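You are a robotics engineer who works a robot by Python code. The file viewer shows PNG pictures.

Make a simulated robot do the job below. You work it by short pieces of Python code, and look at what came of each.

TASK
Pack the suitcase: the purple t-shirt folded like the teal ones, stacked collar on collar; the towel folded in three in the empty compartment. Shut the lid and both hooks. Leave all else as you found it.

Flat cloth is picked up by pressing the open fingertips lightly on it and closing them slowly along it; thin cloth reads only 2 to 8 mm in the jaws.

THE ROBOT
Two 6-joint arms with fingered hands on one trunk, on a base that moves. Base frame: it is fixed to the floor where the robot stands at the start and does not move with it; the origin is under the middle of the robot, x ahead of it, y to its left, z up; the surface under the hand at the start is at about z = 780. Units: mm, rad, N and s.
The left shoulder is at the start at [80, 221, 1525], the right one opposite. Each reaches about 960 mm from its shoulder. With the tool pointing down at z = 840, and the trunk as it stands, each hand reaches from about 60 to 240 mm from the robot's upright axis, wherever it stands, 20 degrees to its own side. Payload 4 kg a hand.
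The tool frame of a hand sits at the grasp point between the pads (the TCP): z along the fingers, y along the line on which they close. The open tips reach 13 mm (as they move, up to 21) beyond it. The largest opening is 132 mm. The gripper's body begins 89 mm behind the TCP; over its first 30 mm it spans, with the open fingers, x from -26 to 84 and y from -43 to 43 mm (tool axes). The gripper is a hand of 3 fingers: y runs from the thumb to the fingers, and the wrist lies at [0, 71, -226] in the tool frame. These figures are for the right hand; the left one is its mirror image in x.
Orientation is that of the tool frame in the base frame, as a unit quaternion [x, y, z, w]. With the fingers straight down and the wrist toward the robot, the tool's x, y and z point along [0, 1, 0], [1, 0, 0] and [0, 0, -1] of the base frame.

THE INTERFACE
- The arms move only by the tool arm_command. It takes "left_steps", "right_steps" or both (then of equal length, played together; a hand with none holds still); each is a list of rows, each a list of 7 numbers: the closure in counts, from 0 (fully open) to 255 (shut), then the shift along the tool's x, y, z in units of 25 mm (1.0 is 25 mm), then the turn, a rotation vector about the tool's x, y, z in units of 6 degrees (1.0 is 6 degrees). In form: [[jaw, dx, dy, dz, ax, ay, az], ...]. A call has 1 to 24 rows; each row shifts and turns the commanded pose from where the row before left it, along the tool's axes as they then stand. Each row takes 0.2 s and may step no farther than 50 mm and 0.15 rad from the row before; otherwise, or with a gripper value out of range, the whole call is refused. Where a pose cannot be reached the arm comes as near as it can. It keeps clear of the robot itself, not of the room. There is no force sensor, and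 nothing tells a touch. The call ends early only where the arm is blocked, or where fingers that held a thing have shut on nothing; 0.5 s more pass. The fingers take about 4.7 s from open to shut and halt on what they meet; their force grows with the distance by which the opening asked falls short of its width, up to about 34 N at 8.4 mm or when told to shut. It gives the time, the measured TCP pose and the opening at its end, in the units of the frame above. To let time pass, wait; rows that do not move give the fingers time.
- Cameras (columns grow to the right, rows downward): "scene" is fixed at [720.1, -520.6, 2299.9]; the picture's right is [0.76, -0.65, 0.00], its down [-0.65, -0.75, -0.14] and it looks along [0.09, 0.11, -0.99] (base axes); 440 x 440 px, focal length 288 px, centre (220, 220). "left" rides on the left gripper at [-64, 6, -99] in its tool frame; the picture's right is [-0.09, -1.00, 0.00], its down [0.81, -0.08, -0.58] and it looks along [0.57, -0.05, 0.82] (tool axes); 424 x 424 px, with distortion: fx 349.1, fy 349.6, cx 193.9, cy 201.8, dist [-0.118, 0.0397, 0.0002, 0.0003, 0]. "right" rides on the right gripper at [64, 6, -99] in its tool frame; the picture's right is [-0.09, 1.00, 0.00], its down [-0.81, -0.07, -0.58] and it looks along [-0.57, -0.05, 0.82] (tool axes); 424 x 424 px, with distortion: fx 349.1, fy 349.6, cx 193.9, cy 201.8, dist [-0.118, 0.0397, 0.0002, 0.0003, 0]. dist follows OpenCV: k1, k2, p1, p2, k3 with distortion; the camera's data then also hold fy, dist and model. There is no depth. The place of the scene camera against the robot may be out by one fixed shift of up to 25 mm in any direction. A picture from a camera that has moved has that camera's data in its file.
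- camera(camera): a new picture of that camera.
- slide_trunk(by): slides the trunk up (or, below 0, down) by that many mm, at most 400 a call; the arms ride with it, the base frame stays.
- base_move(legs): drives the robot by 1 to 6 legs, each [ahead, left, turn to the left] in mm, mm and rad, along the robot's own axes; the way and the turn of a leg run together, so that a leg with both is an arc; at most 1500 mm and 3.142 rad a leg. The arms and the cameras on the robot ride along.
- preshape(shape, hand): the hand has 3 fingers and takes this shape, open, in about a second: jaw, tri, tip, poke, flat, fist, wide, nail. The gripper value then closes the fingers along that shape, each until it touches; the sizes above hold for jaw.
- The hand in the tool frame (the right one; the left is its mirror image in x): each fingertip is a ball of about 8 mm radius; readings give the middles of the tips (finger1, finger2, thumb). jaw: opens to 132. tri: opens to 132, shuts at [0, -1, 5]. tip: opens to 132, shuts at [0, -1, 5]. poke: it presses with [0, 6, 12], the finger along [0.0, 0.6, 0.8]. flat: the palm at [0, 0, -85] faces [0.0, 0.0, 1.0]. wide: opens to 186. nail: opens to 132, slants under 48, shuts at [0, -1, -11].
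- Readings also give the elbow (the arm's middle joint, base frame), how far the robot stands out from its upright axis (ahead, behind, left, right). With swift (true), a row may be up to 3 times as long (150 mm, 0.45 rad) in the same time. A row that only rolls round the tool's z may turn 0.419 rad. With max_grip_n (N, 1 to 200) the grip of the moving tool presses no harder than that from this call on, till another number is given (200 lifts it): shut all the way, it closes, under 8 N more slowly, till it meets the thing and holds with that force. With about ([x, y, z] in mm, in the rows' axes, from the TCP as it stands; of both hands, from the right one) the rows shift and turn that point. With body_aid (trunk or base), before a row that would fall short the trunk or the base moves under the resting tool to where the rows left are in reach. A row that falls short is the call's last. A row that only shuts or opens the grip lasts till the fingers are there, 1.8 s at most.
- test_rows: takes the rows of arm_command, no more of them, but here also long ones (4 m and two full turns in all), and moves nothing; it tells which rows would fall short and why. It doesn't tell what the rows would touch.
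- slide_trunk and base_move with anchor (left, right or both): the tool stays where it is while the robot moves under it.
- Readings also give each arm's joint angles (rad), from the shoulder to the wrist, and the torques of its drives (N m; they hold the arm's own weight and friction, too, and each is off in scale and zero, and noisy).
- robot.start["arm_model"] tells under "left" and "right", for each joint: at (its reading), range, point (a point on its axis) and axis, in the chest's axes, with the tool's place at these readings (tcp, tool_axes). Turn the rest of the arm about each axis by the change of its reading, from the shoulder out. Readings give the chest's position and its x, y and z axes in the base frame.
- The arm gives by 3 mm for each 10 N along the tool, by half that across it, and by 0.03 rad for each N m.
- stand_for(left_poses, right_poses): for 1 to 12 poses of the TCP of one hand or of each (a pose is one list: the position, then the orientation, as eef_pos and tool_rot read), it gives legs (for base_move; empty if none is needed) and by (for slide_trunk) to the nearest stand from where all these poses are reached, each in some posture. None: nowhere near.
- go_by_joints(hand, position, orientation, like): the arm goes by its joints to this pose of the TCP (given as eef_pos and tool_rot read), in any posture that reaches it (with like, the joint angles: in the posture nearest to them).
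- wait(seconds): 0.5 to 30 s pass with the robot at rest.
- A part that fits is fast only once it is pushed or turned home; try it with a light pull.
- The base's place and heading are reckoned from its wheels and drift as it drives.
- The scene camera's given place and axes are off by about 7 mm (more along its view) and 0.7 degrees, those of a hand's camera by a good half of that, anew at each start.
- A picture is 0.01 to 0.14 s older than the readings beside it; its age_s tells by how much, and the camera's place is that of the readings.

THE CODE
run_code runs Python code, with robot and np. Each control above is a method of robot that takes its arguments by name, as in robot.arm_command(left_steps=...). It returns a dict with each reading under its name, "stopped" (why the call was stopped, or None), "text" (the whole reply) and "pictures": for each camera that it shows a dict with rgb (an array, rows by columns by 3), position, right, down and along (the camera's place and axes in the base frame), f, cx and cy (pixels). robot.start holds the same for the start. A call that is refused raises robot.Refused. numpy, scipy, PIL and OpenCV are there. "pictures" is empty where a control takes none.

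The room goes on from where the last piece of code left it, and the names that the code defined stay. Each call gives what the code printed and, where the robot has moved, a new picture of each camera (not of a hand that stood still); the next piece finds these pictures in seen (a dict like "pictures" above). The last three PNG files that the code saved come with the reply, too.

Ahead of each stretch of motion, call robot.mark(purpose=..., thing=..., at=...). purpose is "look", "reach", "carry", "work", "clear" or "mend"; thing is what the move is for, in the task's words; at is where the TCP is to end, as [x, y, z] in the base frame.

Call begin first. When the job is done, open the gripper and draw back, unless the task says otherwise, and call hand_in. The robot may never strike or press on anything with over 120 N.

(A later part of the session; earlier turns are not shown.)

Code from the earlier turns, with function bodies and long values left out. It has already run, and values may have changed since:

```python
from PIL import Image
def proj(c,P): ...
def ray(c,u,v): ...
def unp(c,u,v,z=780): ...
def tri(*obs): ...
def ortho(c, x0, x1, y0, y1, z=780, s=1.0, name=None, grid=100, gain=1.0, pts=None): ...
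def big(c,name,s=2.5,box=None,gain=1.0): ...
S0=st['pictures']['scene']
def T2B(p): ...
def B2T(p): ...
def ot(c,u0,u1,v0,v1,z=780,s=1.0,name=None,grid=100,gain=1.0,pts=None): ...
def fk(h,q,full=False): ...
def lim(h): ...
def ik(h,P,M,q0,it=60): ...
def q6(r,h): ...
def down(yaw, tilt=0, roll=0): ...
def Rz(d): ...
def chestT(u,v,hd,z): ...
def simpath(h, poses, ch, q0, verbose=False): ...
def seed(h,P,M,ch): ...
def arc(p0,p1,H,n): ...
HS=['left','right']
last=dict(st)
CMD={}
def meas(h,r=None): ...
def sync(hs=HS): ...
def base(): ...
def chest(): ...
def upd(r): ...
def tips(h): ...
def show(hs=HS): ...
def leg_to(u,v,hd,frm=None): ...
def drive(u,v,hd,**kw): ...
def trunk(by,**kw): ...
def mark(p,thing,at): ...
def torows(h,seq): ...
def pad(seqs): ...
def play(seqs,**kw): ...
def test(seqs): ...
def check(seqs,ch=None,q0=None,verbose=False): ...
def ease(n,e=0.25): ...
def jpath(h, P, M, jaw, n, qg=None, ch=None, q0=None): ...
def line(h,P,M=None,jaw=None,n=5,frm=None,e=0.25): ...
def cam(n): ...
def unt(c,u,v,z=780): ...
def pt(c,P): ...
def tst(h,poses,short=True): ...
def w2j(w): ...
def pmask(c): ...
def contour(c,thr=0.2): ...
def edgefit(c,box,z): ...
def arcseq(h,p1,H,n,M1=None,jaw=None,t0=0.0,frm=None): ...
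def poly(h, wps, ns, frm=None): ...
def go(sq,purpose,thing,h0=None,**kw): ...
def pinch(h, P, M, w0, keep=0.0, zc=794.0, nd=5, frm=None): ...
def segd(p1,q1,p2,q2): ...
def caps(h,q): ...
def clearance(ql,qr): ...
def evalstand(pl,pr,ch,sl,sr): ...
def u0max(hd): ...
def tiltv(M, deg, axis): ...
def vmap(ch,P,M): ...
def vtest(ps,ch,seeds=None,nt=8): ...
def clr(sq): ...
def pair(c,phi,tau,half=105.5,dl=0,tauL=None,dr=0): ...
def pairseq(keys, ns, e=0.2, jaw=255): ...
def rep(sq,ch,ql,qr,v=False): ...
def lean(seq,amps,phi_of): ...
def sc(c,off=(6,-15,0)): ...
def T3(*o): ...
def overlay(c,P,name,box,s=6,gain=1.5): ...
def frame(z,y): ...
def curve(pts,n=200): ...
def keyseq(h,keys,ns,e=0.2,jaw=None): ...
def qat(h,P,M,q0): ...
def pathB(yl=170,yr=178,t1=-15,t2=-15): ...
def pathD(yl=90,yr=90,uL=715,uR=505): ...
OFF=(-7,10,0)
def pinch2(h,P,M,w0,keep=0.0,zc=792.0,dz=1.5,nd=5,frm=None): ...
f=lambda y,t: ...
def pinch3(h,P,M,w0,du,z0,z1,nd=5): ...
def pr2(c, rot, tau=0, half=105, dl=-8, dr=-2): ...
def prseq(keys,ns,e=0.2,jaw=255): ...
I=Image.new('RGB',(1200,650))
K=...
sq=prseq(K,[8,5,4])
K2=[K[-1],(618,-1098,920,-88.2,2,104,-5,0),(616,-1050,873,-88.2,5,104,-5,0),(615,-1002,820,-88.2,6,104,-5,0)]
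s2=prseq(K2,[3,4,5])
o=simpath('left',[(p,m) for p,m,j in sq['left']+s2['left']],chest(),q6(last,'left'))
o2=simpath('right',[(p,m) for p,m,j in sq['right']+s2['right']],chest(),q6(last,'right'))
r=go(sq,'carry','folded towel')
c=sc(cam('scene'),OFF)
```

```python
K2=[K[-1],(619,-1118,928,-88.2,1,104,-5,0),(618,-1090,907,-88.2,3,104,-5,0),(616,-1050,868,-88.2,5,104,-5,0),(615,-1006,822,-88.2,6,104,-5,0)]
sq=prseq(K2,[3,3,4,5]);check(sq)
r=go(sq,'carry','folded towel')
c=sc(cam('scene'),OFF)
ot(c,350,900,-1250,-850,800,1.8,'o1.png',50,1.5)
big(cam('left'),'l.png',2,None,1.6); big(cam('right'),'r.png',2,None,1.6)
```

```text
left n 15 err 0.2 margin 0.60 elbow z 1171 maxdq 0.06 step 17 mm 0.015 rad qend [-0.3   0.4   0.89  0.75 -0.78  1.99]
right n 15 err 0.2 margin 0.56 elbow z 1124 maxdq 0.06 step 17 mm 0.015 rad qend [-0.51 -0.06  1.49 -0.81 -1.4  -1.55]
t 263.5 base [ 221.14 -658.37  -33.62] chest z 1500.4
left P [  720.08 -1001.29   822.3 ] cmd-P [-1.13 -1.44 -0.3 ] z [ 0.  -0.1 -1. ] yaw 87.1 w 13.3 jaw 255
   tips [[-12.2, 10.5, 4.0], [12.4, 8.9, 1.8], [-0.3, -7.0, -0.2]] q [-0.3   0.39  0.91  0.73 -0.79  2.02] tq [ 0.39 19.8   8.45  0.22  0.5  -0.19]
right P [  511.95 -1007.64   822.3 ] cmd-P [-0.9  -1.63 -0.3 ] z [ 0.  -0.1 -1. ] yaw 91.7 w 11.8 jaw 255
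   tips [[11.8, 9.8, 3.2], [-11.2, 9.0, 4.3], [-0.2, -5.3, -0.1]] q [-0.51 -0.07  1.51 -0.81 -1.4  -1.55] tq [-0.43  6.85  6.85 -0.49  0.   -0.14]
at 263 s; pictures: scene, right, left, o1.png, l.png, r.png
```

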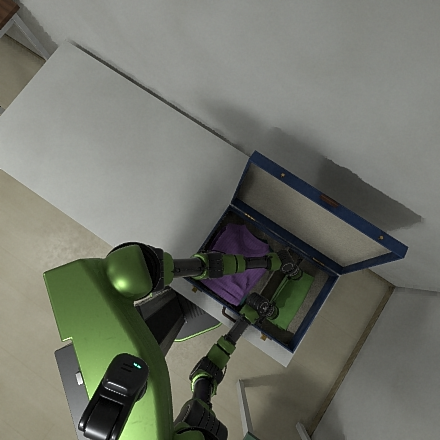

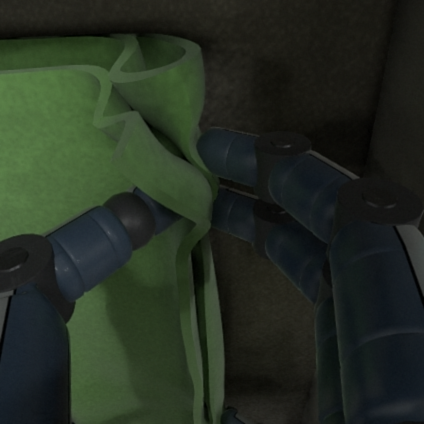

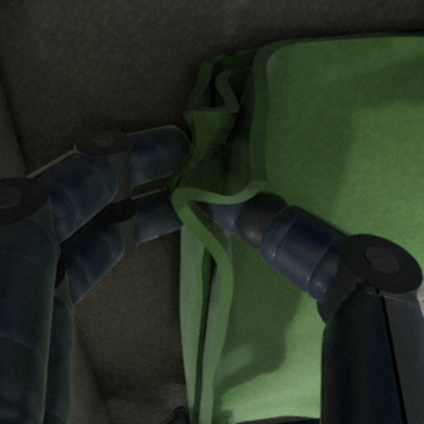

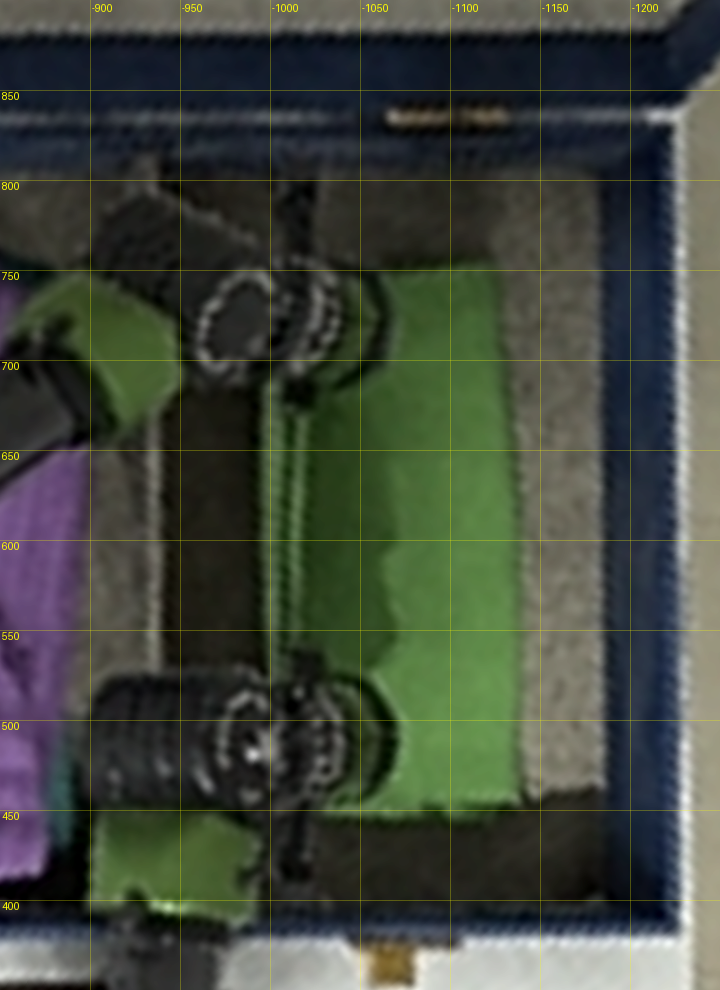

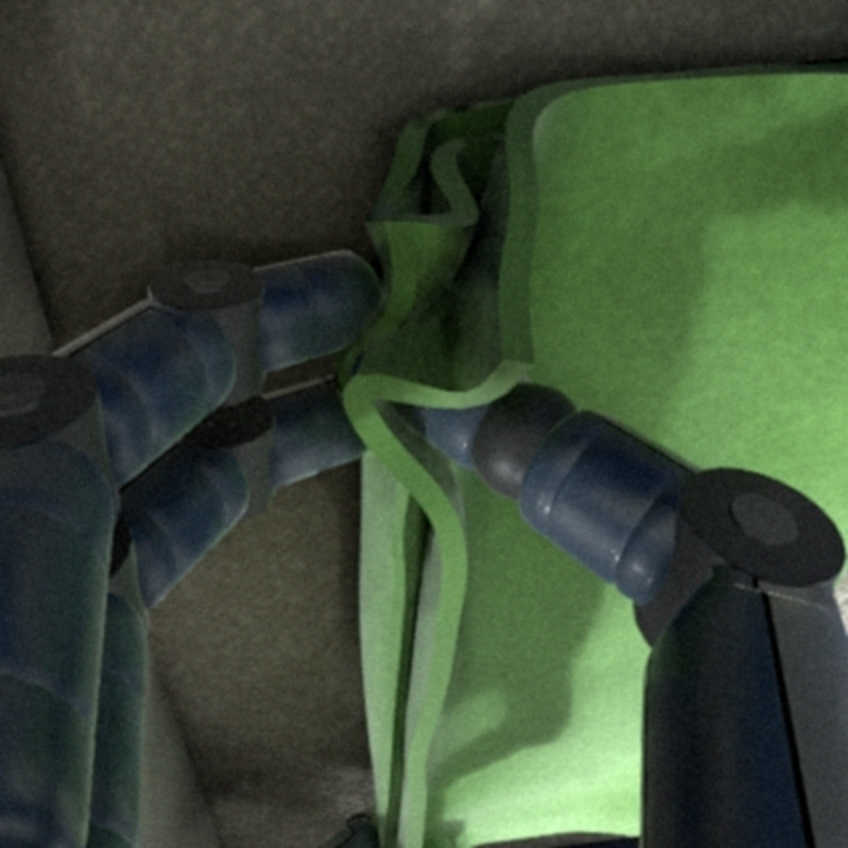

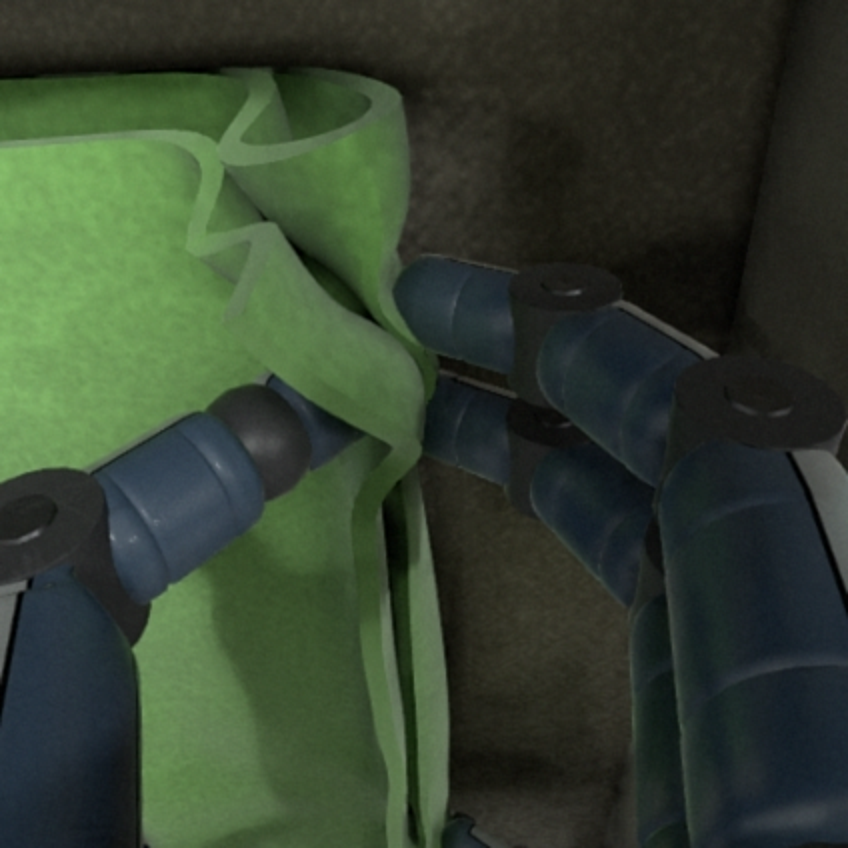

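```python
j=w2j(36);sq={}
for h in HS:
    P=CMD[h][0]
    s=line(h,P+np.array([0,13,0]),None,j,6,e=0);s+=[s[-1]]
    s+=line(h,P+np.array([0,18,30]),None,j,3,frm=s[-1],e=0)
    s+=line(h,P+np.array([-20 if h=='left' else -10,18,150]),None,j,6,frm=s[-1])
    sq[h]=s
check(sq);clr(sq)
r=go(sq,'clear','folded towel')
c=sc(cam('scene'),OFF)
ot(c,350,900,-1250,-850,800,1.8,'o1.png',50,1.5)
big(cam('left'),'l.png',2,None,1.6); big(cam('right'),'r.png',2,None,1.6)
```

```text
left n 16 err 0.2 margin 0.63 elbow z 1148 maxdq 0.10 step 25 mm 0.000 rad qend [-0.31  0.26  1.54  0.54 -1.19  2.37]
right n 16 err 0.2 margin 0.27 elbow z 1123 maxdq 0.08 step 24 mm 0.000 rad qend [-0.56 -0.1   1.97 -0.82 -1.74 -1.83]
arm clearance 47
t 267.1 base [ 221.14 -658.37  -33.62] chest z 1500.4
left P [ 700.57 -982.91  972.5 ] cmd-P [-1.63 -1.82 -0.5 ] z [ 0.   -0.1  -0.99] yaw 86.9 w 35.6 jaw 186
   tips [[-12.0, 26.2, 6.0], [12.6, 26.7, 5.3], [0.3, -26.2, 3.5]] q [-0.31  0.25  1.56  0.53 -1.2   2.38] tq [ 0.54 17.31  8.74  0.27  0.45 -0.05]
right P [ 501.73 -989.37  972.1 ] cmd-P [-0.68 -1.9  -0.1 ] z [ 0.   -0.11 -0.99] yaw 91.7 w 35.8 jaw 186
   tips [[11.6, 25.6, 4.7], [-12.4, 25.6, 5.0], [0.0, -27.3, 4.0]] q [-0.57 -0.11  1.98 -0.82 -1.74 -1.83] tq [-0.52  6.74  6.92 -0.7   0.16 -0.17]
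at 267 s; pictures: scene, right, left, o1.png, l.png, r.png
```

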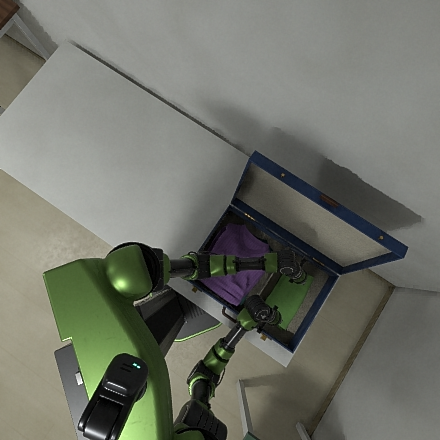

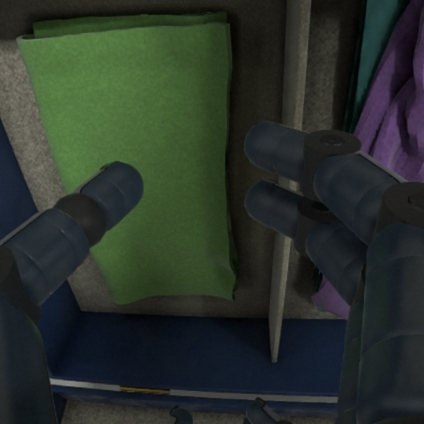

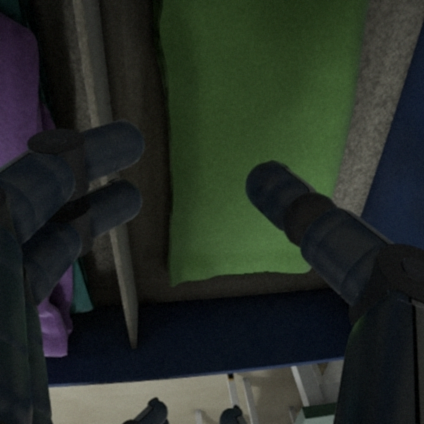

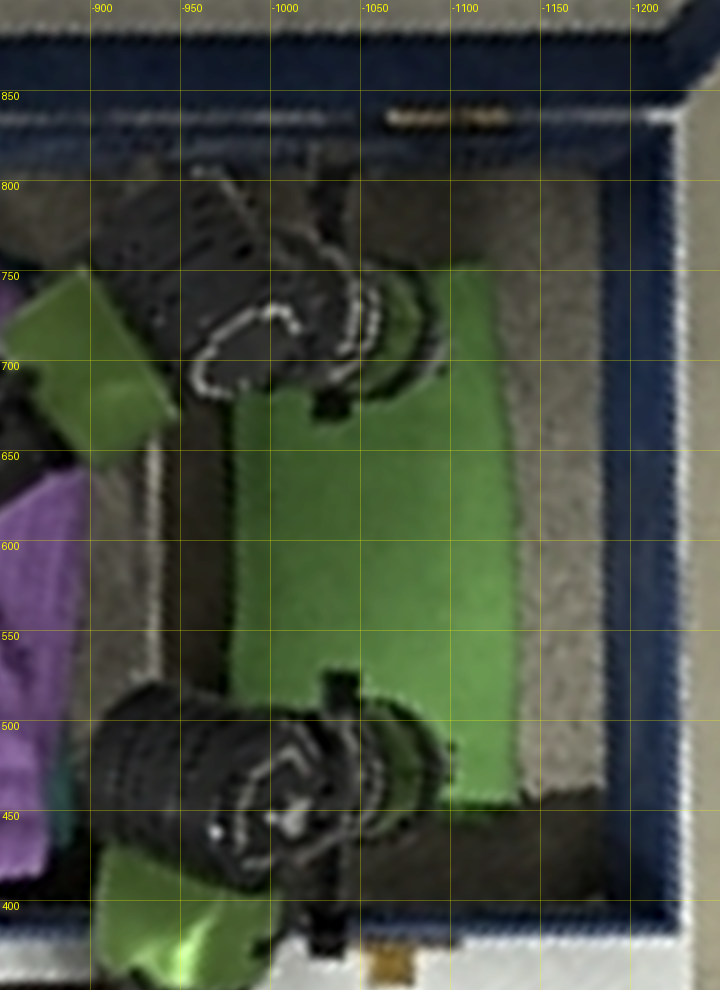

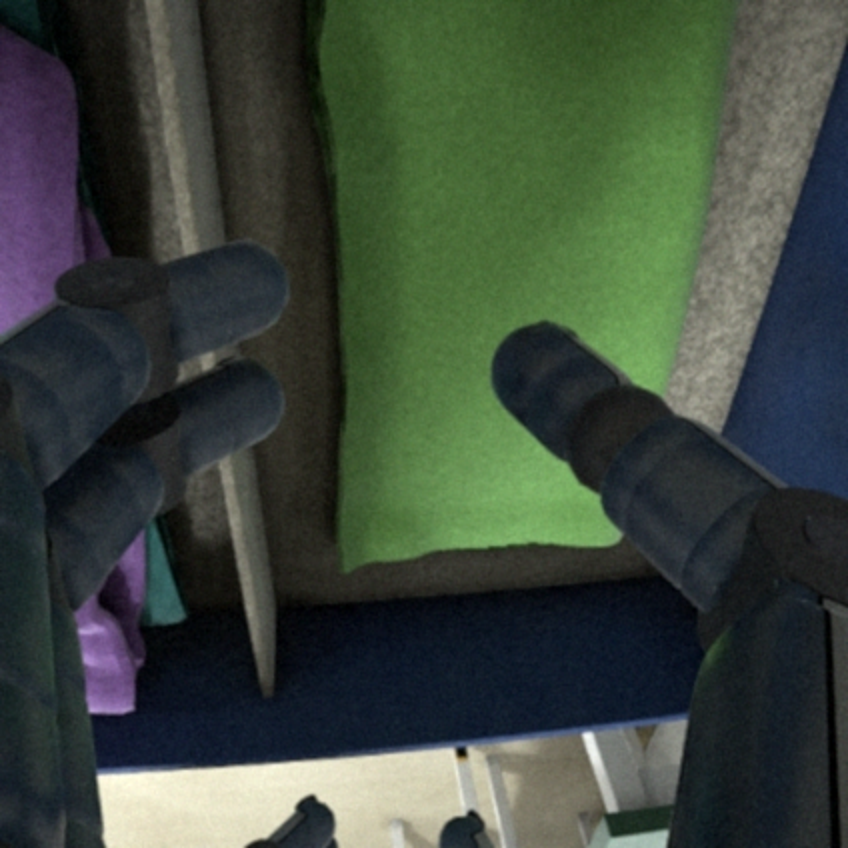

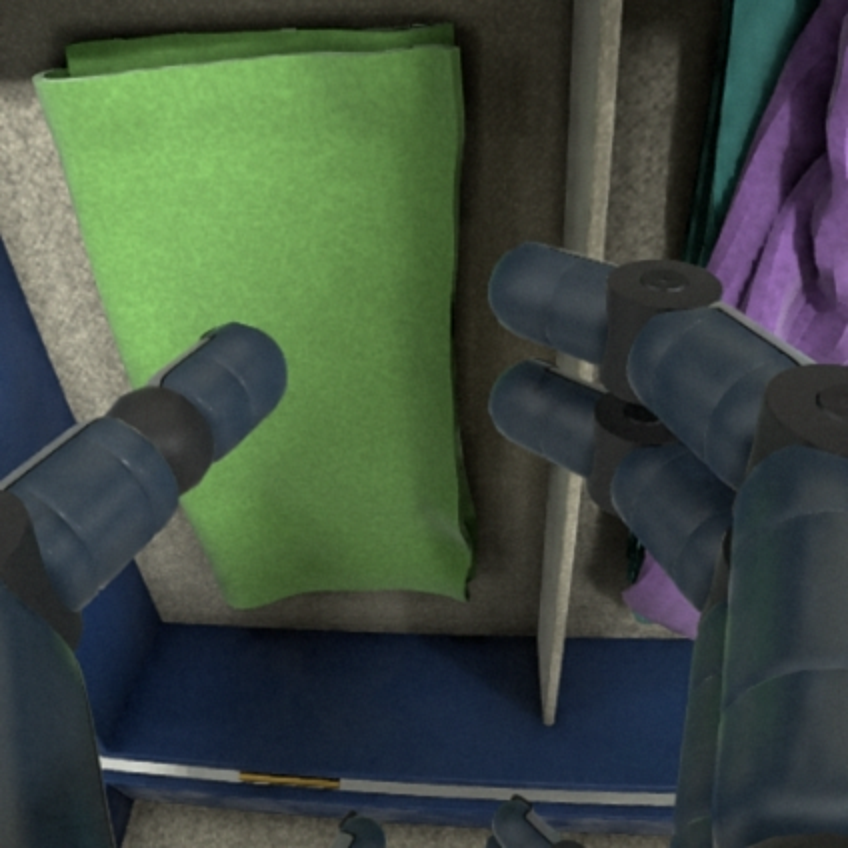

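```python
cs=cam('scene')
big(cs,'s.png',6,(225,135,420,300),1.5)
big(S0,'s0.png',8,(170,250,310,375),1.6)
print(type(S0),S0.keys())
```

```text
<class 'dict'> dict_keys(['position', 'right', 'down', 'along', 'f', 'cx', 'cy', 'age_s', 'rgb'])
at 267 s; pictures: s.png, s0.png
```

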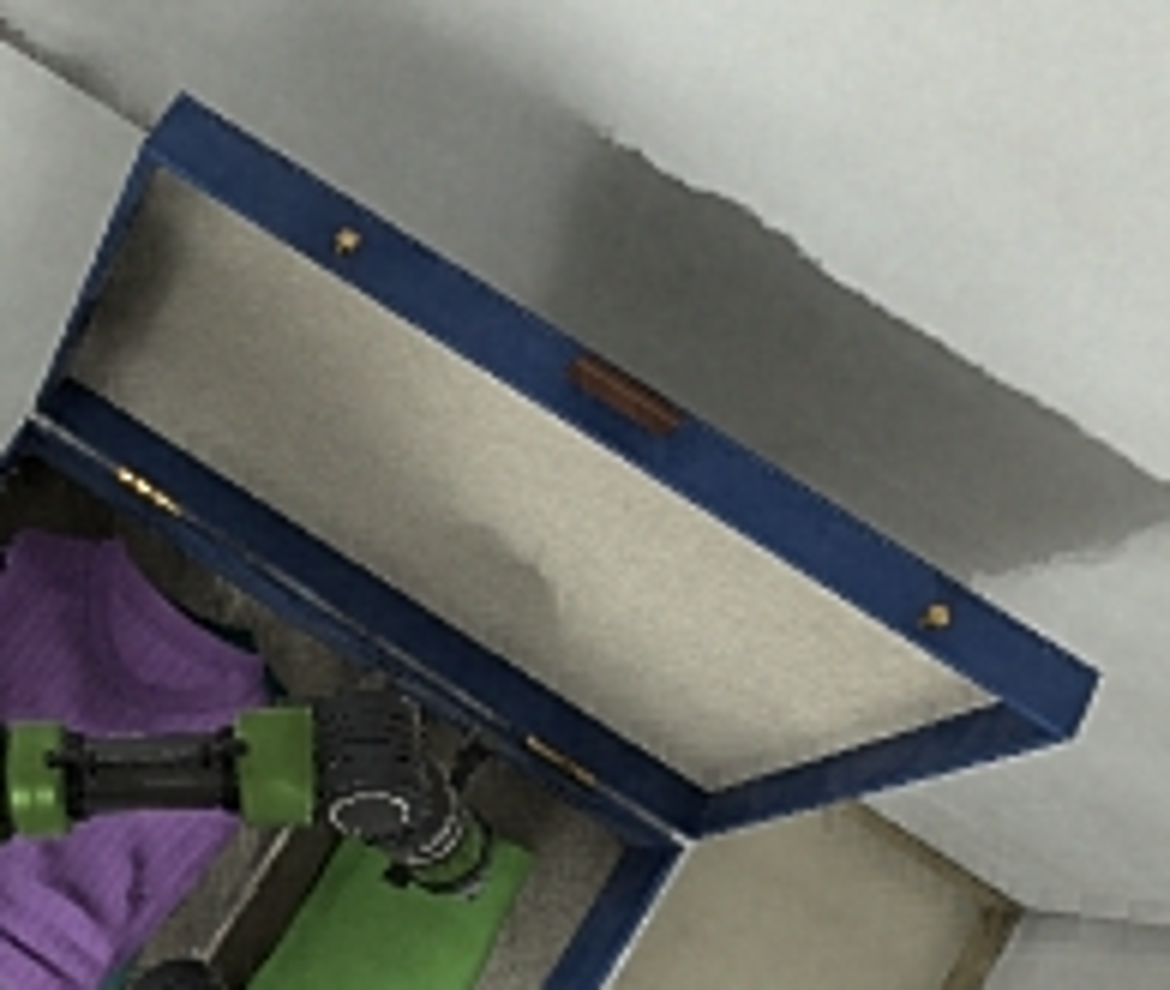

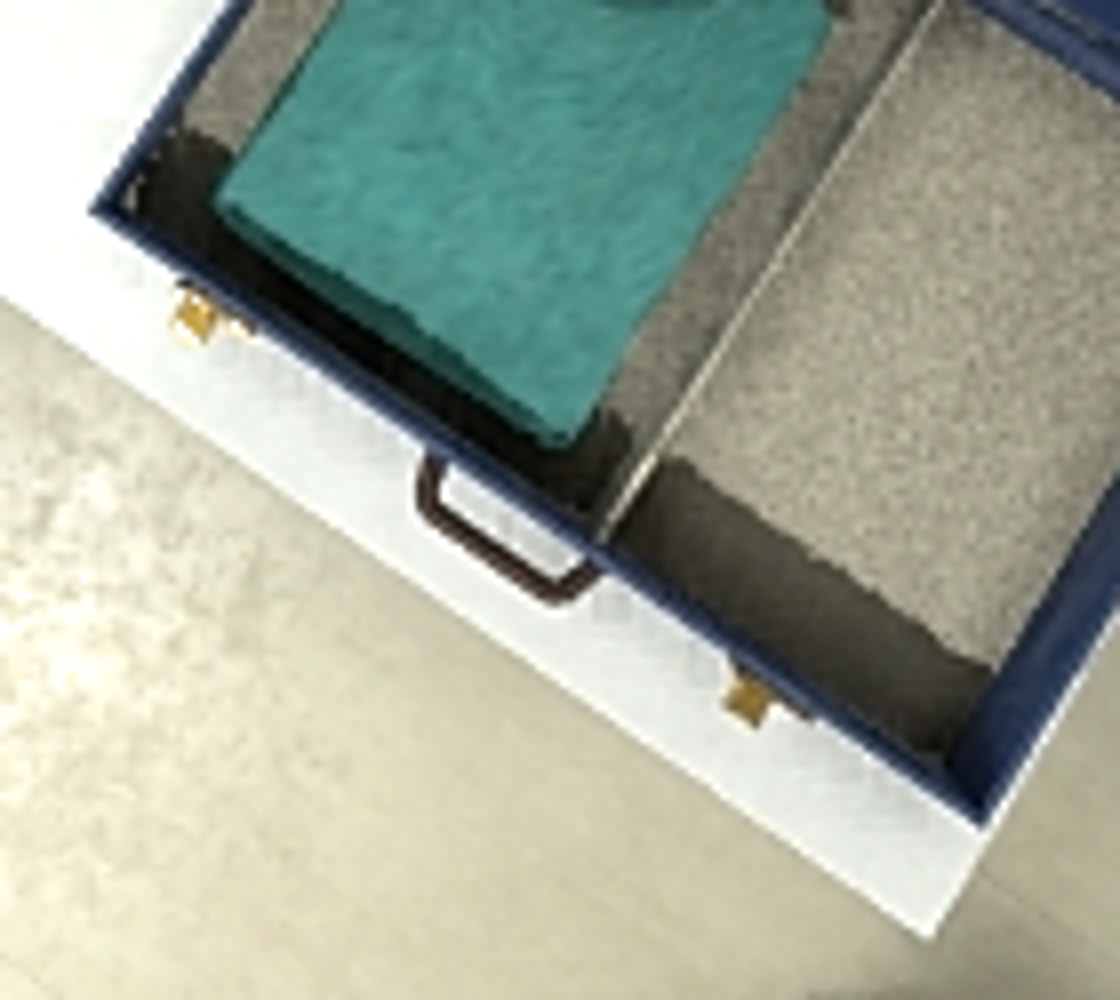

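```python
c=sc(cs,OFF)
px=lambda x,y:(225+x/6-0.5,135+y/6-0.5)
for z in [1280,1300,1320]:
    a=unt(c,*px(143,150),z);b=unt(c,*px(1072,738),z);print(z,a,b,np.linalg.norm(a-b))
for z in [880,890]:
    a=unt(c,*px(36,412),z);b=unt(c,*px(690,840),z);print(z,a,b,np.linalg.norm(a-b))
big(cs,'s.png',24,(310,185,350,215),1.8)
```

```text
1280 [ 918.74 -557.98 1280.  ] [  923.94 -1205.06  1280.  ] 647.1018001007482
1300 [ 911.58 -560.35 1300.  ] [  916.67 -1194.74  1300.  ] 634.4122854404727
1320 [ 904.42 -562.72 1320.  ] [  909.41 -1184.43  1320.  ] 621.7227707801973
880 [ 820.96 -561.67  880.  ] [  824.38 -1195.42   880.  ] 633.7561189129128
890 [ 819.07 -562.5   890.  ] [  822.48 -1191.78   890.  ] 629.2927333300346
at 267 s; pictures: s.png
```

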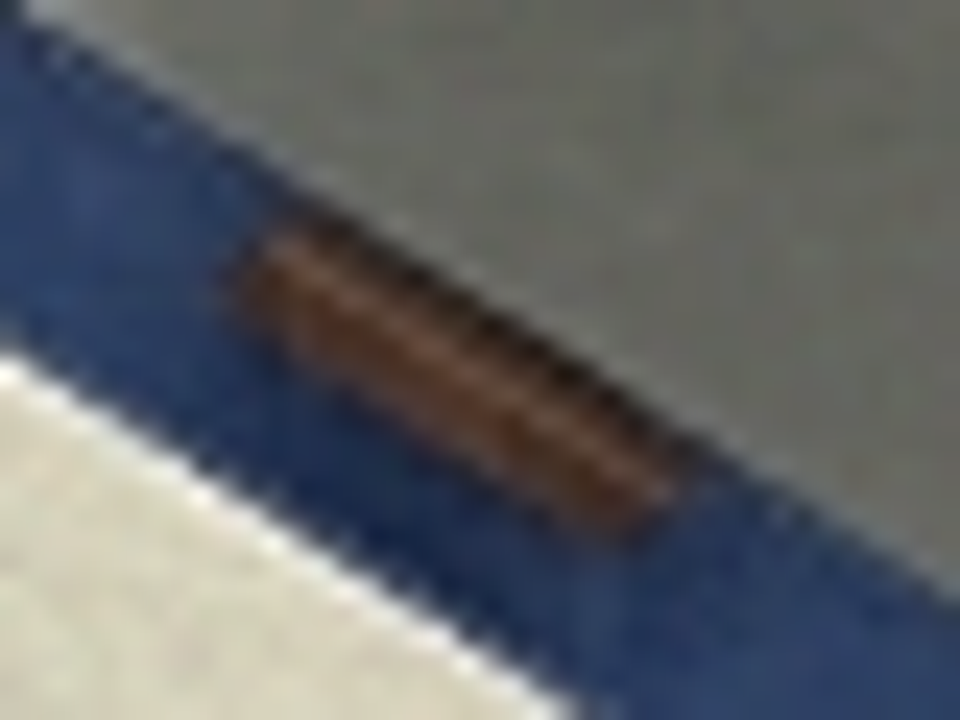

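```python
H=np.array([822.7,-878.5,880.]);th=np.radians(102.4)
er=np.array([-np.cos(th),0,np.sin(th)]);en=np.array([np.sin(th),0,np.cos(th)])
def lidc(p): d=p-H;return np.round([d@er,d@en,d[1]],1)
C0=B2T(c['position'])
def hit(x,y,r):
    p=unt(c,x,y,1300);d=p-C0;t=(r-(C0-H)@er)/(d@er);return C0+d*t
q24=lambda x,y:(310+x/24-.5,185+y/24-.5)
for nm,xy in [('rim',(300,535)),('outer',(800,525)),('base',(420,420)),('baseL',(225,285)),('baseR',(620,550)),('bead hi',(480,360)),('bead far',(510,315))]:
    print(nm,[lidc(hit(*q24(*xy),r)) for r in (430,445,460)])
for nm,xy in [('studL',(347,240)),('studR',(936,613))]:
    print(nm,[lidc(hit(*px(*xy),r)) for r in (430,440,450)])
```

```text
rim [array([430. ,  -3.3,   7.5]), array([445. , -12.8,  10.7]), array([460. , -22.2,  13.9])]
outer [array([430. ,  44.4, -55.2]), array([445. ,  34.1, -50.9]), array([460. ,  23.9, -46.7])]
base [array([430. ,  24.2,   0.6]), array([445. ,  14.4,   3.9]), array([460. ,   4.5,   7.3])]
baseL [array([430. ,  25.7,  35.2]), array([445. ,  15.8,  37.9]), array([460. ,   5.9,  40.6])]
baseR [array([430.,  24., -34.]), array([445. ,  14.1, -30.1]), array([460. ,   4.2, -26.2])]
bead hi [array([430. ,  38.6,  -2.7]), array([445. ,  28.4,   0.7]), array([460. ,  18.3,   4.1])]
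bead far [array([430. ,  48. ,  -3.2]), array([445. ,  37.7,   0.1]), array([460. ,  27.4,   3.5])]
studL [array([430. ,  20.2, 186.3]), array([440. ,  13.7, 186.5]), array([450. ,   7.1, 186.6])]
studR [array([ 430. ,   23. , -218.1]), array([ 440. ,   16.4, -213.4]), array([ 450. ,    9.9, -208.8])]
at 267 s; pictures: none, as the robot has not moved
```

```python
def lidpose(thd,s,dl=0,a=0,H=np.array([833,-884,880.]),rot=1.8,r=447,n=28,b=0):
    # dl>0: hand lags (leans toward the closed-lid direction); dl<0: points more downward
    R=Rz(rot);t=np.radians(thd)
    er=R@np.array([-np.cos(t),0,np.sin(t)]);en=R@np.array([np.sin(t),0,np.cos(t)]);ev=R@np.array([0,1.,0])
    t2=np.radians(thd-dl);z=-(R@np.array([-np.cos(t2),0,np.sin(t2)]));y=s*(R@np.array([np.sin(t2),0,np.cos(t2)]))
    z=z*np.cos(np.radians(a))+ev*np.sin(np.radians(a))
    return H+r*er+n*en+b*ev,frame(z,y)
ths=np.linspace(102.4,0,18)
import itertools,time
t0=time.time();res=[]
for h in ['right','left']:
  for s in [-1,1]:
    for a in [-20,0,20]:
      poses=[lidpose(t,s,18-36*(102.4-t)/102.4,a) for t in ths]
      for bu,bv,hd in ([(221,-658,-33.6)]+[(u,v,0) for u in (40,120) for v in ((-450,-560,-670,-800,-900) if h=='right' else (-800,-900,-1000))]):
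        for cz in [1450,1580]:
          ch=chestT(bu,bv,hd,cz)
          seen_=[]
          for sd in ([0,0.5,1,0,-1,2.5],[0,0.5,1,0,-1,-2.5],[0,0.5,1,0,-1,0]):
            q,e=ik(h,ch[1].T@(poses[0][0]-ch[0]),ch[1].T@poses[0][1],sd)
            if e>1 or any(np.abs(q-x).max()<0.1 for x in seen_): continue
            seen_.append(q)
            o=simpath(h,poses,ch,q);bad=[i for i,x in enumerate(o) if x[0]>1]
            nok=bad[0] if bad else len(o)
            res.append((nok,h,s,a,bu,bv,hd,cz,round(min(x[1] for x in o[:nok]),2),round(max(x[5] for x in o[:nok]),2),round(min(x[4][1] for x in o[:nok]),2),np.round(q,2),np.round(o[nok-1][4],2)))
print(time.time()-t0)
res.sort(key=lambda x:(-x[0],-x[8]))
for x in res[:30]: print(x)
```

```text
12.878574132919312
(18, 'left', -1, -20, 120, -800, 0, 1580, np.float64(0.15), np.float64(0.66), np.float64(-0.35), array([-0.32,  1.19,  0.6 , -0.  , -0.93, -2.67]), array([-1.72,  0.18,  0.38, -1.87, -1.85, -0.46]))
(18, 'left', -1, -20, 120, -800, 0, 1450, np.float64(0.09), np.float64(0.49), np.float64(-0.37), array([-0.32,  1.37,  0.61,  0.  , -1.12, -2.67]), array([-1.72, -0.23,  1.4 , -1.98, -1.63, -1.04]))
(18, 'right', -1, 20, 120, -900, 0, 1580, np.float64(0.07), np.float64(0.44), np.float64(-0.62), array([-0.24,  1.11,  0.75,  0.13, -1.02, -2.84]), array([-1.8 , -0.18,  0.81, -1.88, -1.83, -0.54]))
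(18, 'right', -1, -20, 120, -450, 0, 1580, np.float64(0.06), np.float64(0.44), np.float64(-0.6), array([ 0.2 ,  1.06,  0.86, -0.11, -1.07,  2.81]), array([ 1.8 , -0.14,  0.78,  1.83, -1.87,  0.56]))
(18, 'left', -1, -20, 120, -900, 0, 1580, np.float64(0.05), np.float64(0.44), np.float64(-0.62), array([-0.18,  1.06,  0.87,  0.12, -1.08, -2.82]), array([-1.82, -0.16,  0.79, -1.82, -1.88, -0.56]))
(18, 'right', -1, 0, 120, -450, 0, 1450, np.float64(0.04), np.float64(0.48), np.float64(-0.4), array([ 0.3 ,  1.38,  0.63,  0.25, -1.25,  2.82]), array([ 1.77, -0.27,  1.44,  1.85, -1.92,  1.27]))
(18, 'right', -1, 0, 120, -900, 0, 1450, np.float64(0.03), np.float64(0.57), np.float64(-0.44), array([-0.34,  1.45,  0.48, -0.24, -1.17, -2.82]), array([-1.78, -0.31,  1.47, -1.86, -1.88, -1.24]))
(18, 'right', -1, 0, 120, -900, 0, 1580, np.float64(0.03), np.float64(0.55), np.float64(-0.42), array([-0.34,  1.24,  0.52, -0.26, -1.02, -2.78]), array([-1.79,  0.02,  0.63, -1.67, -1.98, -0.71]))
(18, 'left', -1, 0, 120, -900, 0, 1450, np.float64(0.02), np.float64(0.47), np.float64(-0.43), array([-0.29,  1.36,  0.67, -0.24, -1.27, -2.84]), array([-1.78, -0.29,  1.45, -1.85, -1.93, -1.26]))
(17, 'right', -1, 0, 120, -450, 0, 1580, np.float64(0.09), np.float64(0.47), np.float64(-0.4), array([ 0.3 ,  1.18,  0.66,  0.27, -1.09,  2.78]), array([ 1.75, -0.15,  1.1 ,  1.72, -1.92,  1.01]))
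(17, 'left', -1, 0, 120, -900, 0, 1580, np.float64(0.09), np.float64(0.46), np.float64(-0.42), array([-0.29,  1.16,  0.69, -0.26, -1.1 , -2.79]), array([-1.75, -0.17,  1.12, -1.71, -1.92, -1.  ]))
(16, 'left', -1, -20, 221, -658, -33.6, 1450, np.float64(0.05), np.float64(0.21), np.float64(-0.04), array([ 0.03,  0.91,  1.64, -0.18, -1.71, -2.54]), array([-1.62,  0.01,  1.53, -1.85, -1.95, -1.5 ]))
(16, 'left', -1, 0, 120, -1000, 0, 1580, np.float64(0.03), np.float64(0.39), np.float64(-0.69), array([-0.15,  1.06,  0.9 , -0.14, -1.18, -2.96]), array([-1.8 , -0.52,  1.58, -1.66, -1.91, -1.11]))
(16, 'right', -1, 0, 120, -560, 0, 1580, np.float64(0.02), np.float64(0.39), np.float64(-0.7), array([ 0.15,  1.06,  0.91,  0.14, -1.18,  2.96]), array([ 1.8 , -0.52,  1.58,  1.66, -1.92,  1.11]))
(16, 'right', -1, 0, 120, -800, 0, 1580, np.float64(0.02), np.float64(0.41), np.float64(-0.7), array([-0.21,  1.09,  0.85, -0.14, -1.15, -2.96]), array([-1.81, -0.53,  1.58, -1.69, -1.87, -1.1 ]))
(15, 'left', -1, -20, 221, -658, -33.6, 1580, np.float64(0.04), np.float64(0.26), np.float64(-0.13), array([ 0.03,  0.67,  1.64, -0.18, -1.47, -2.5 ]), array([-1.58,  0.03,  1.3 , -1.69, -1.96, -1.22]))
(15, 'left', -1, -20, 120, -1000, 0, 1580, np.float64(0.04), np.float64(1.3), np.float64(-0.86), array([-0.04,  1.01,  0.96,  0.24, -1.15, -2.96]), array([-1.6 , -0.78,  1.85, -1.85, -1.49, -0.86]))
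(15, 'right', -1, -20, 120, -560, 0, 1580, np.float64(0.03), np.float64(1.34), np.float64(-0.87), array([ 0.03,  1.01,  0.96, -0.24, -1.15,  2.96]), array([ 1.6 , -0.78,  1.85,  1.85, -1.49,  0.86]))
(15, 'right', -1, 20, 120, -800, 0, 1580, np.float64(0.03), np.float64(1.42), np.float64(-0.85), array([-0.09,  1.04,  0.9 ,  0.24, -1.12, -2.98]), array([-1.49, -0.79,  1.85, -1.94, -1.34, -0.81]))
(14, 'left', -1, 0, 221, -658, -33.6, 1450, np.float64(0.0), np.float64(0.2), np.float64(0.15), array([-0.09,  1.02,  1.43, -0.49, -1.77, -2.71]), array([-1.45,  0.15,  1.73, -1.85, -2.01, -1.97]))
(13, 'left', -1, 0, 221, -658, -33.6, 1580, np.float64(0.0), np.float64(0.2), np.float64(0.07), array([-0.09,  0.79,  1.44, -0.48, -1.58, -2.61]), array([-1.39,  0.1 ,  1.58, -1.66, -2.  , -1.71]))
(11, 'left', -1, 20, 221, -658, -33.6, 1450, np.float64(0.03), np.float64(0.22), np.float64(0.38), array([-0.18,  1.12,  1.15, -0.78, -1.76, -2.82]), array([-1.16,  0.38,  1.86, -1.83, -1.98, -2.53]))
(10, 'left', -1, 20, 221, -658, -33.6, 1580, np.float64(0.04), np.float64(0.23), np.float64(0.27), array([-0.18,  0.92,  1.15, -0.76, -1.61, -2.68]), array([-1.07,  0.27,  1.76, -1.62, -1.97, -2.28]))
(8, 'right', -1, 20, 120, -900, 0, 1450, np.float64(0.09), np.float64(0.43), np.float64(0.34), array([-0.24,  1.3 ,  0.75,  0.12, -1.21, -2.81]), array([-0.51,  0.34,  2.47, -0.2 , -1.51, -2.77]))
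(8, 'right', -1, -20, 120, -450, 0, 1450, np.float64(0.07), np.float64(0.39), np.float64(0.33), array([ 0.2 ,  1.25,  0.86, -0.1 , -1.26,  2.79]), array([ 0.5 ,  0.33,  2.49,  0.25, -1.52,  2.76]))
(8, 'left', -1, -20, 120, -900, 0, 1450, np.float64(0.06), np.float64(0.39), np.float64(0.32), array([-0.18,  1.25,  0.87,  0.11, -1.27, -2.8 ]), array([-0.48,  0.32,  2.5 , -0.23, -1.53, -2.77]))
(7, 'left', -1, -20, 120, -1000, 0, 1450, np.float64(0.09), np.float64(0.36), np.float64(0.45), array([-0.04,  1.21,  0.96,  0.22, -1.34, -2.92]), array([-0.11,  0.45,  2.44,  0.13, -1.65, -2.85]))
(7, 'right', -1, -20, 120, -560, 0, 1450, np.float64(0.08), np.float64(0.36), np.float64(0.45), array([ 0.03,  1.21,  0.96, -0.22, -1.34,  2.92]), array([ 0.11,  0.45,  2.44, -0.14, -1.65,  2.85]))
(7, 'right', -1, 20, 120, -800, 0, 1450, np.float64(0.07), np.float64(0.38), np.float64(0.46), array([-0.09,  1.23,  0.9 ,  0.23, -1.31, -2.93]), array([-0.16,  0.46,  2.42,  0.14, -1.64, -2.86]))
(2, 'right', -1, -20, 120, -800, 0, 1580, np.float64(0.01), np.float64(0.49), np.float64(0.94), array([-0.31,  1.17,  0.63, -0.52, -1.12, -2.91]), array([-0.34,  0.94,  1.12, -0.52, -1.29, -3.  ]))
at 267 s; pictures: none, as the robot has not moved
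```

```python
res=[]
for h,bvs in [('left',(-860,-900,-950)),('right',(-800,-860,-900))]:
  for bv in bvs:
   for a0 in [0,10,20]:
    a=-a0 if h=='left' else a0
    for bu1 in [150,200]:
     for bu2 in [-80,-160]:
      for cz in [1440,1500]:
       for mid in [60]:
        P=lambda t:lidpose(t,-1,15-30*(102.4-t)/102.4,a)
        ch=chestT(bu1,bv,0,cz);q=ik(h,ch[1].T@(P(102.4)[0]-ch[0]),ch[1].T@P(102.4)[1],[-0.2,1,0.8,0,-1,-2.7])[0]
        o=simpath(h,[P(t) for t in np.linspace(102.4,mid,8)],ch,q)
        for u in np.linspace(bu1,bu2,5)[1:]: o+=simpath(h,[P(mid)],chestT(u,bv,0,cz),o[-1][4])
        o+=simpath(h,[P(t) for t in np.linspace(mid,0,11)[1:]],chestT(bu2,bv,0,cz),o[-1][4])
        if max(x[0] for x in o)<1: res.append((round(min(x[1] for x in o),2),h,bv,a,bu1,bu2,cz,round(max(x[5] for x in o),2),round(min(x[4][1] for x in o),2),np.round(o[0][4],2),np.round(o[-1][4],2)))
res.sort(key=lambda x:-x[0])
for x in res[:25]: print(*x)
```

```text
0.15 left -860 0 150 -80 1500 0.43 -0.15 [-0.35  1.25  0.76 -0.26 -1.32 -2.78] [-1.05  0.03  0.92 -2.21 -1.46 -0.81]
0.15 left -860 0 150 -160 1500 0.43 -0.01 [-0.35  1.25  0.76 -0.26 -1.32 -2.78] [-0.85  0.19  0.71 -2.35 -1.38 -0.66]
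0.13 left -860 -10 150 -80 1500 0.38 -0.23 [-0.3   1.19  0.89 -0.1  -1.32 -2.76] [-0.97 -0.06  1.02 -2.36 -1.32 -0.64]
0.13 left -860 -10 150 -160 1500 0.42 -0.08 [-0.3   1.19  0.89 -0.1  -1.32 -2.76] [-0.76  0.1   0.84 -2.52 -1.24 -0.49]
0.12 left -860 0 200 -80 1500 0.36 -0.15 [-0.38  1.08  1.12 -0.27 -1.51 -2.81] [-1.05  0.03  0.92 -2.21 -1.46 -0.81]
0.12 left -860 0 200 -160 1500 0.42 -0.01 [-0.38  1.08  1.12 -0.27 -1.51 -2.81] [-0.85  0.19  0.71 -2.35 -1.38 -0.66]
0.11 left -860 -10 150 -80 1440 0.4 -0.26 [-0.3   1.3   0.84 -0.1  -1.39 -2.77] [-0.97 -0.17  1.35 -2.31 -1.17 -0.8 ]
0.11 left -860 -10 150 -160 1440 0.42 -0.11 [-0.3   1.3   0.84 -0.1  -1.39 -2.77] [-0.76 -0.03  1.21 -2.46 -1.05 -0.65]
0.09 left -900 0 150 -80 1500 0.39 -0.23 [-0.3   1.2   0.88 -0.22 -1.37 -2.85] [-0.97 -0.07  1.03 -2.25 -1.41 -0.78]
0.09 left -900 0 150 -160 1500 0.39 -0.08 [-0.3   1.2   0.88 -0.22 -1.37 -2.85] [-0.77  0.09  0.85 -2.4  -1.31 -0.64]
0.09 right -900 0 150 -80 1500 0.44 -0.24 [-0.35  1.25  0.76 -0.22 -1.31 -2.84] [-0.96 -0.09  1.05 -2.31 -1.36 -0.74]
0.09 right -900 0 150 -160 1500 0.44 -0.1 [-0.35  1.25  0.76 -0.22 -1.31 -2.84] [-0.75  0.07  0.87 -2.46 -1.26 -0.6 ]
0.08 right -900 10 150 -80 1500 0.48 -0.31 [-0.3   1.2   0.87 -0.05 -1.31 -2.82] [-0.85 -0.16  1.12 -2.5  -1.22 -0.52]
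0.08 right -900 10 150 -160 1500 0.58 -0.15 [-0.3   1.2   0.87 -0.05 -1.31 -2.82] [-0.64  0.01  0.95 -2.68 -1.14 -0.36]
0.07 left -860 0 150 -80 1440 0.45 -0.17 [-0.35  1.37  0.7  -0.26 -1.37 -2.8 ] [-1.05 -0.09  1.27 -2.17 -1.33 -0.99]
0.07 left -860 0 150 -160 1440 0.45 -0.04 [-0.35  1.37  0.7  -0.26 -1.37 -2.8 ] [-0.85  0.04  1.12 -2.29 -1.2  -0.86]
0.07 left -860 -20 150 -80 1500 0.55 -0.29 [-0.25  1.13  0.98  0.07 -1.3  -2.73] [-0.85 -0.12  1.07 -2.57 -1.2  -0.41]
0.07 left -860 -20 150 -160 1500 0.71 -0.12 [-0.25  1.13  0.98  0.07 -1.3  -2.73] [-0.66  0.04  0.89 -2.75 -1.14 -0.24]
0.06 right -900 10 150 -80 1440 0.47 -0.34 [-0.3   1.31  0.82 -0.05 -1.37 -2.82] [-0.85 -0.26  1.42 -2.45 -1.07 -0.66]
0.06 right -900 10 150 -160 1440 0.6 -0.18 [-0.3   1.31  0.82 -0.05 -1.37 -2.82] [-0.64 -0.11  1.29 -2.62 -0.95 -0.48]
0.05 left -900 -10 150 -80 1500 0.43 -0.31 [-0.24  1.15  0.97 -0.06 -1.36 -2.82] [-0.87 -0.15  1.11 -2.43 -1.27 -0.58]
0.05 left -900 -10 150 -160 1500 0.51 -0.14 [-0.24  1.15  0.97 -0.06 -1.36 -2.82] [-0.67  0.01  0.94 -2.6  -1.18 -0.43]
0.05 right -860 0 150 -80 1500 0.4 -0.32 [-0.3   1.2   0.88 -0.18 -1.36 -2.9 ] [-0.86 -0.17  1.13 -2.38 -1.3  -0.68]
0.05 right -860 0 150 -160 1500 0.46 -0.16 [-0.3   1.2   0.88 -0.18 -1.36 -2.9 ] [-0.65 -0.01  0.97 -2.54 -1.2  -0.54]
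0.05 right -900 0 200 -80 1500 0.34 -0.24 [-0.38  1.08  1.12 -0.23 -1.5  -2.86] [-0.96 -0.09  1.05 -2.31 -1.36 -0.74]
at 267 s; pictures: none, as the robot has not moved
```

```python
print({k:v for k,v in last.items() if 'stand' in k or 'out' in k})
ot(sc(cs,OFF),-700,700,-1700,-200,0,0.7,'a.png',100,1.3)
ot(sc(cs,OFF),-700,700,-1700,-200,200,0.7,'b.png',100,1.3)
big(S0,'s0.png',2.4,None,1.1)
```

```text
{'stands out': [650.0, 290.0, 310.0, 320.0], "left joints allow a turn about the tool's z of": [1.396, -0.524], "right joints allow a turn about the tool's z of": [0.349, -1.047]}
at 267 s; pictures: a.png, b.png, s0.png
```

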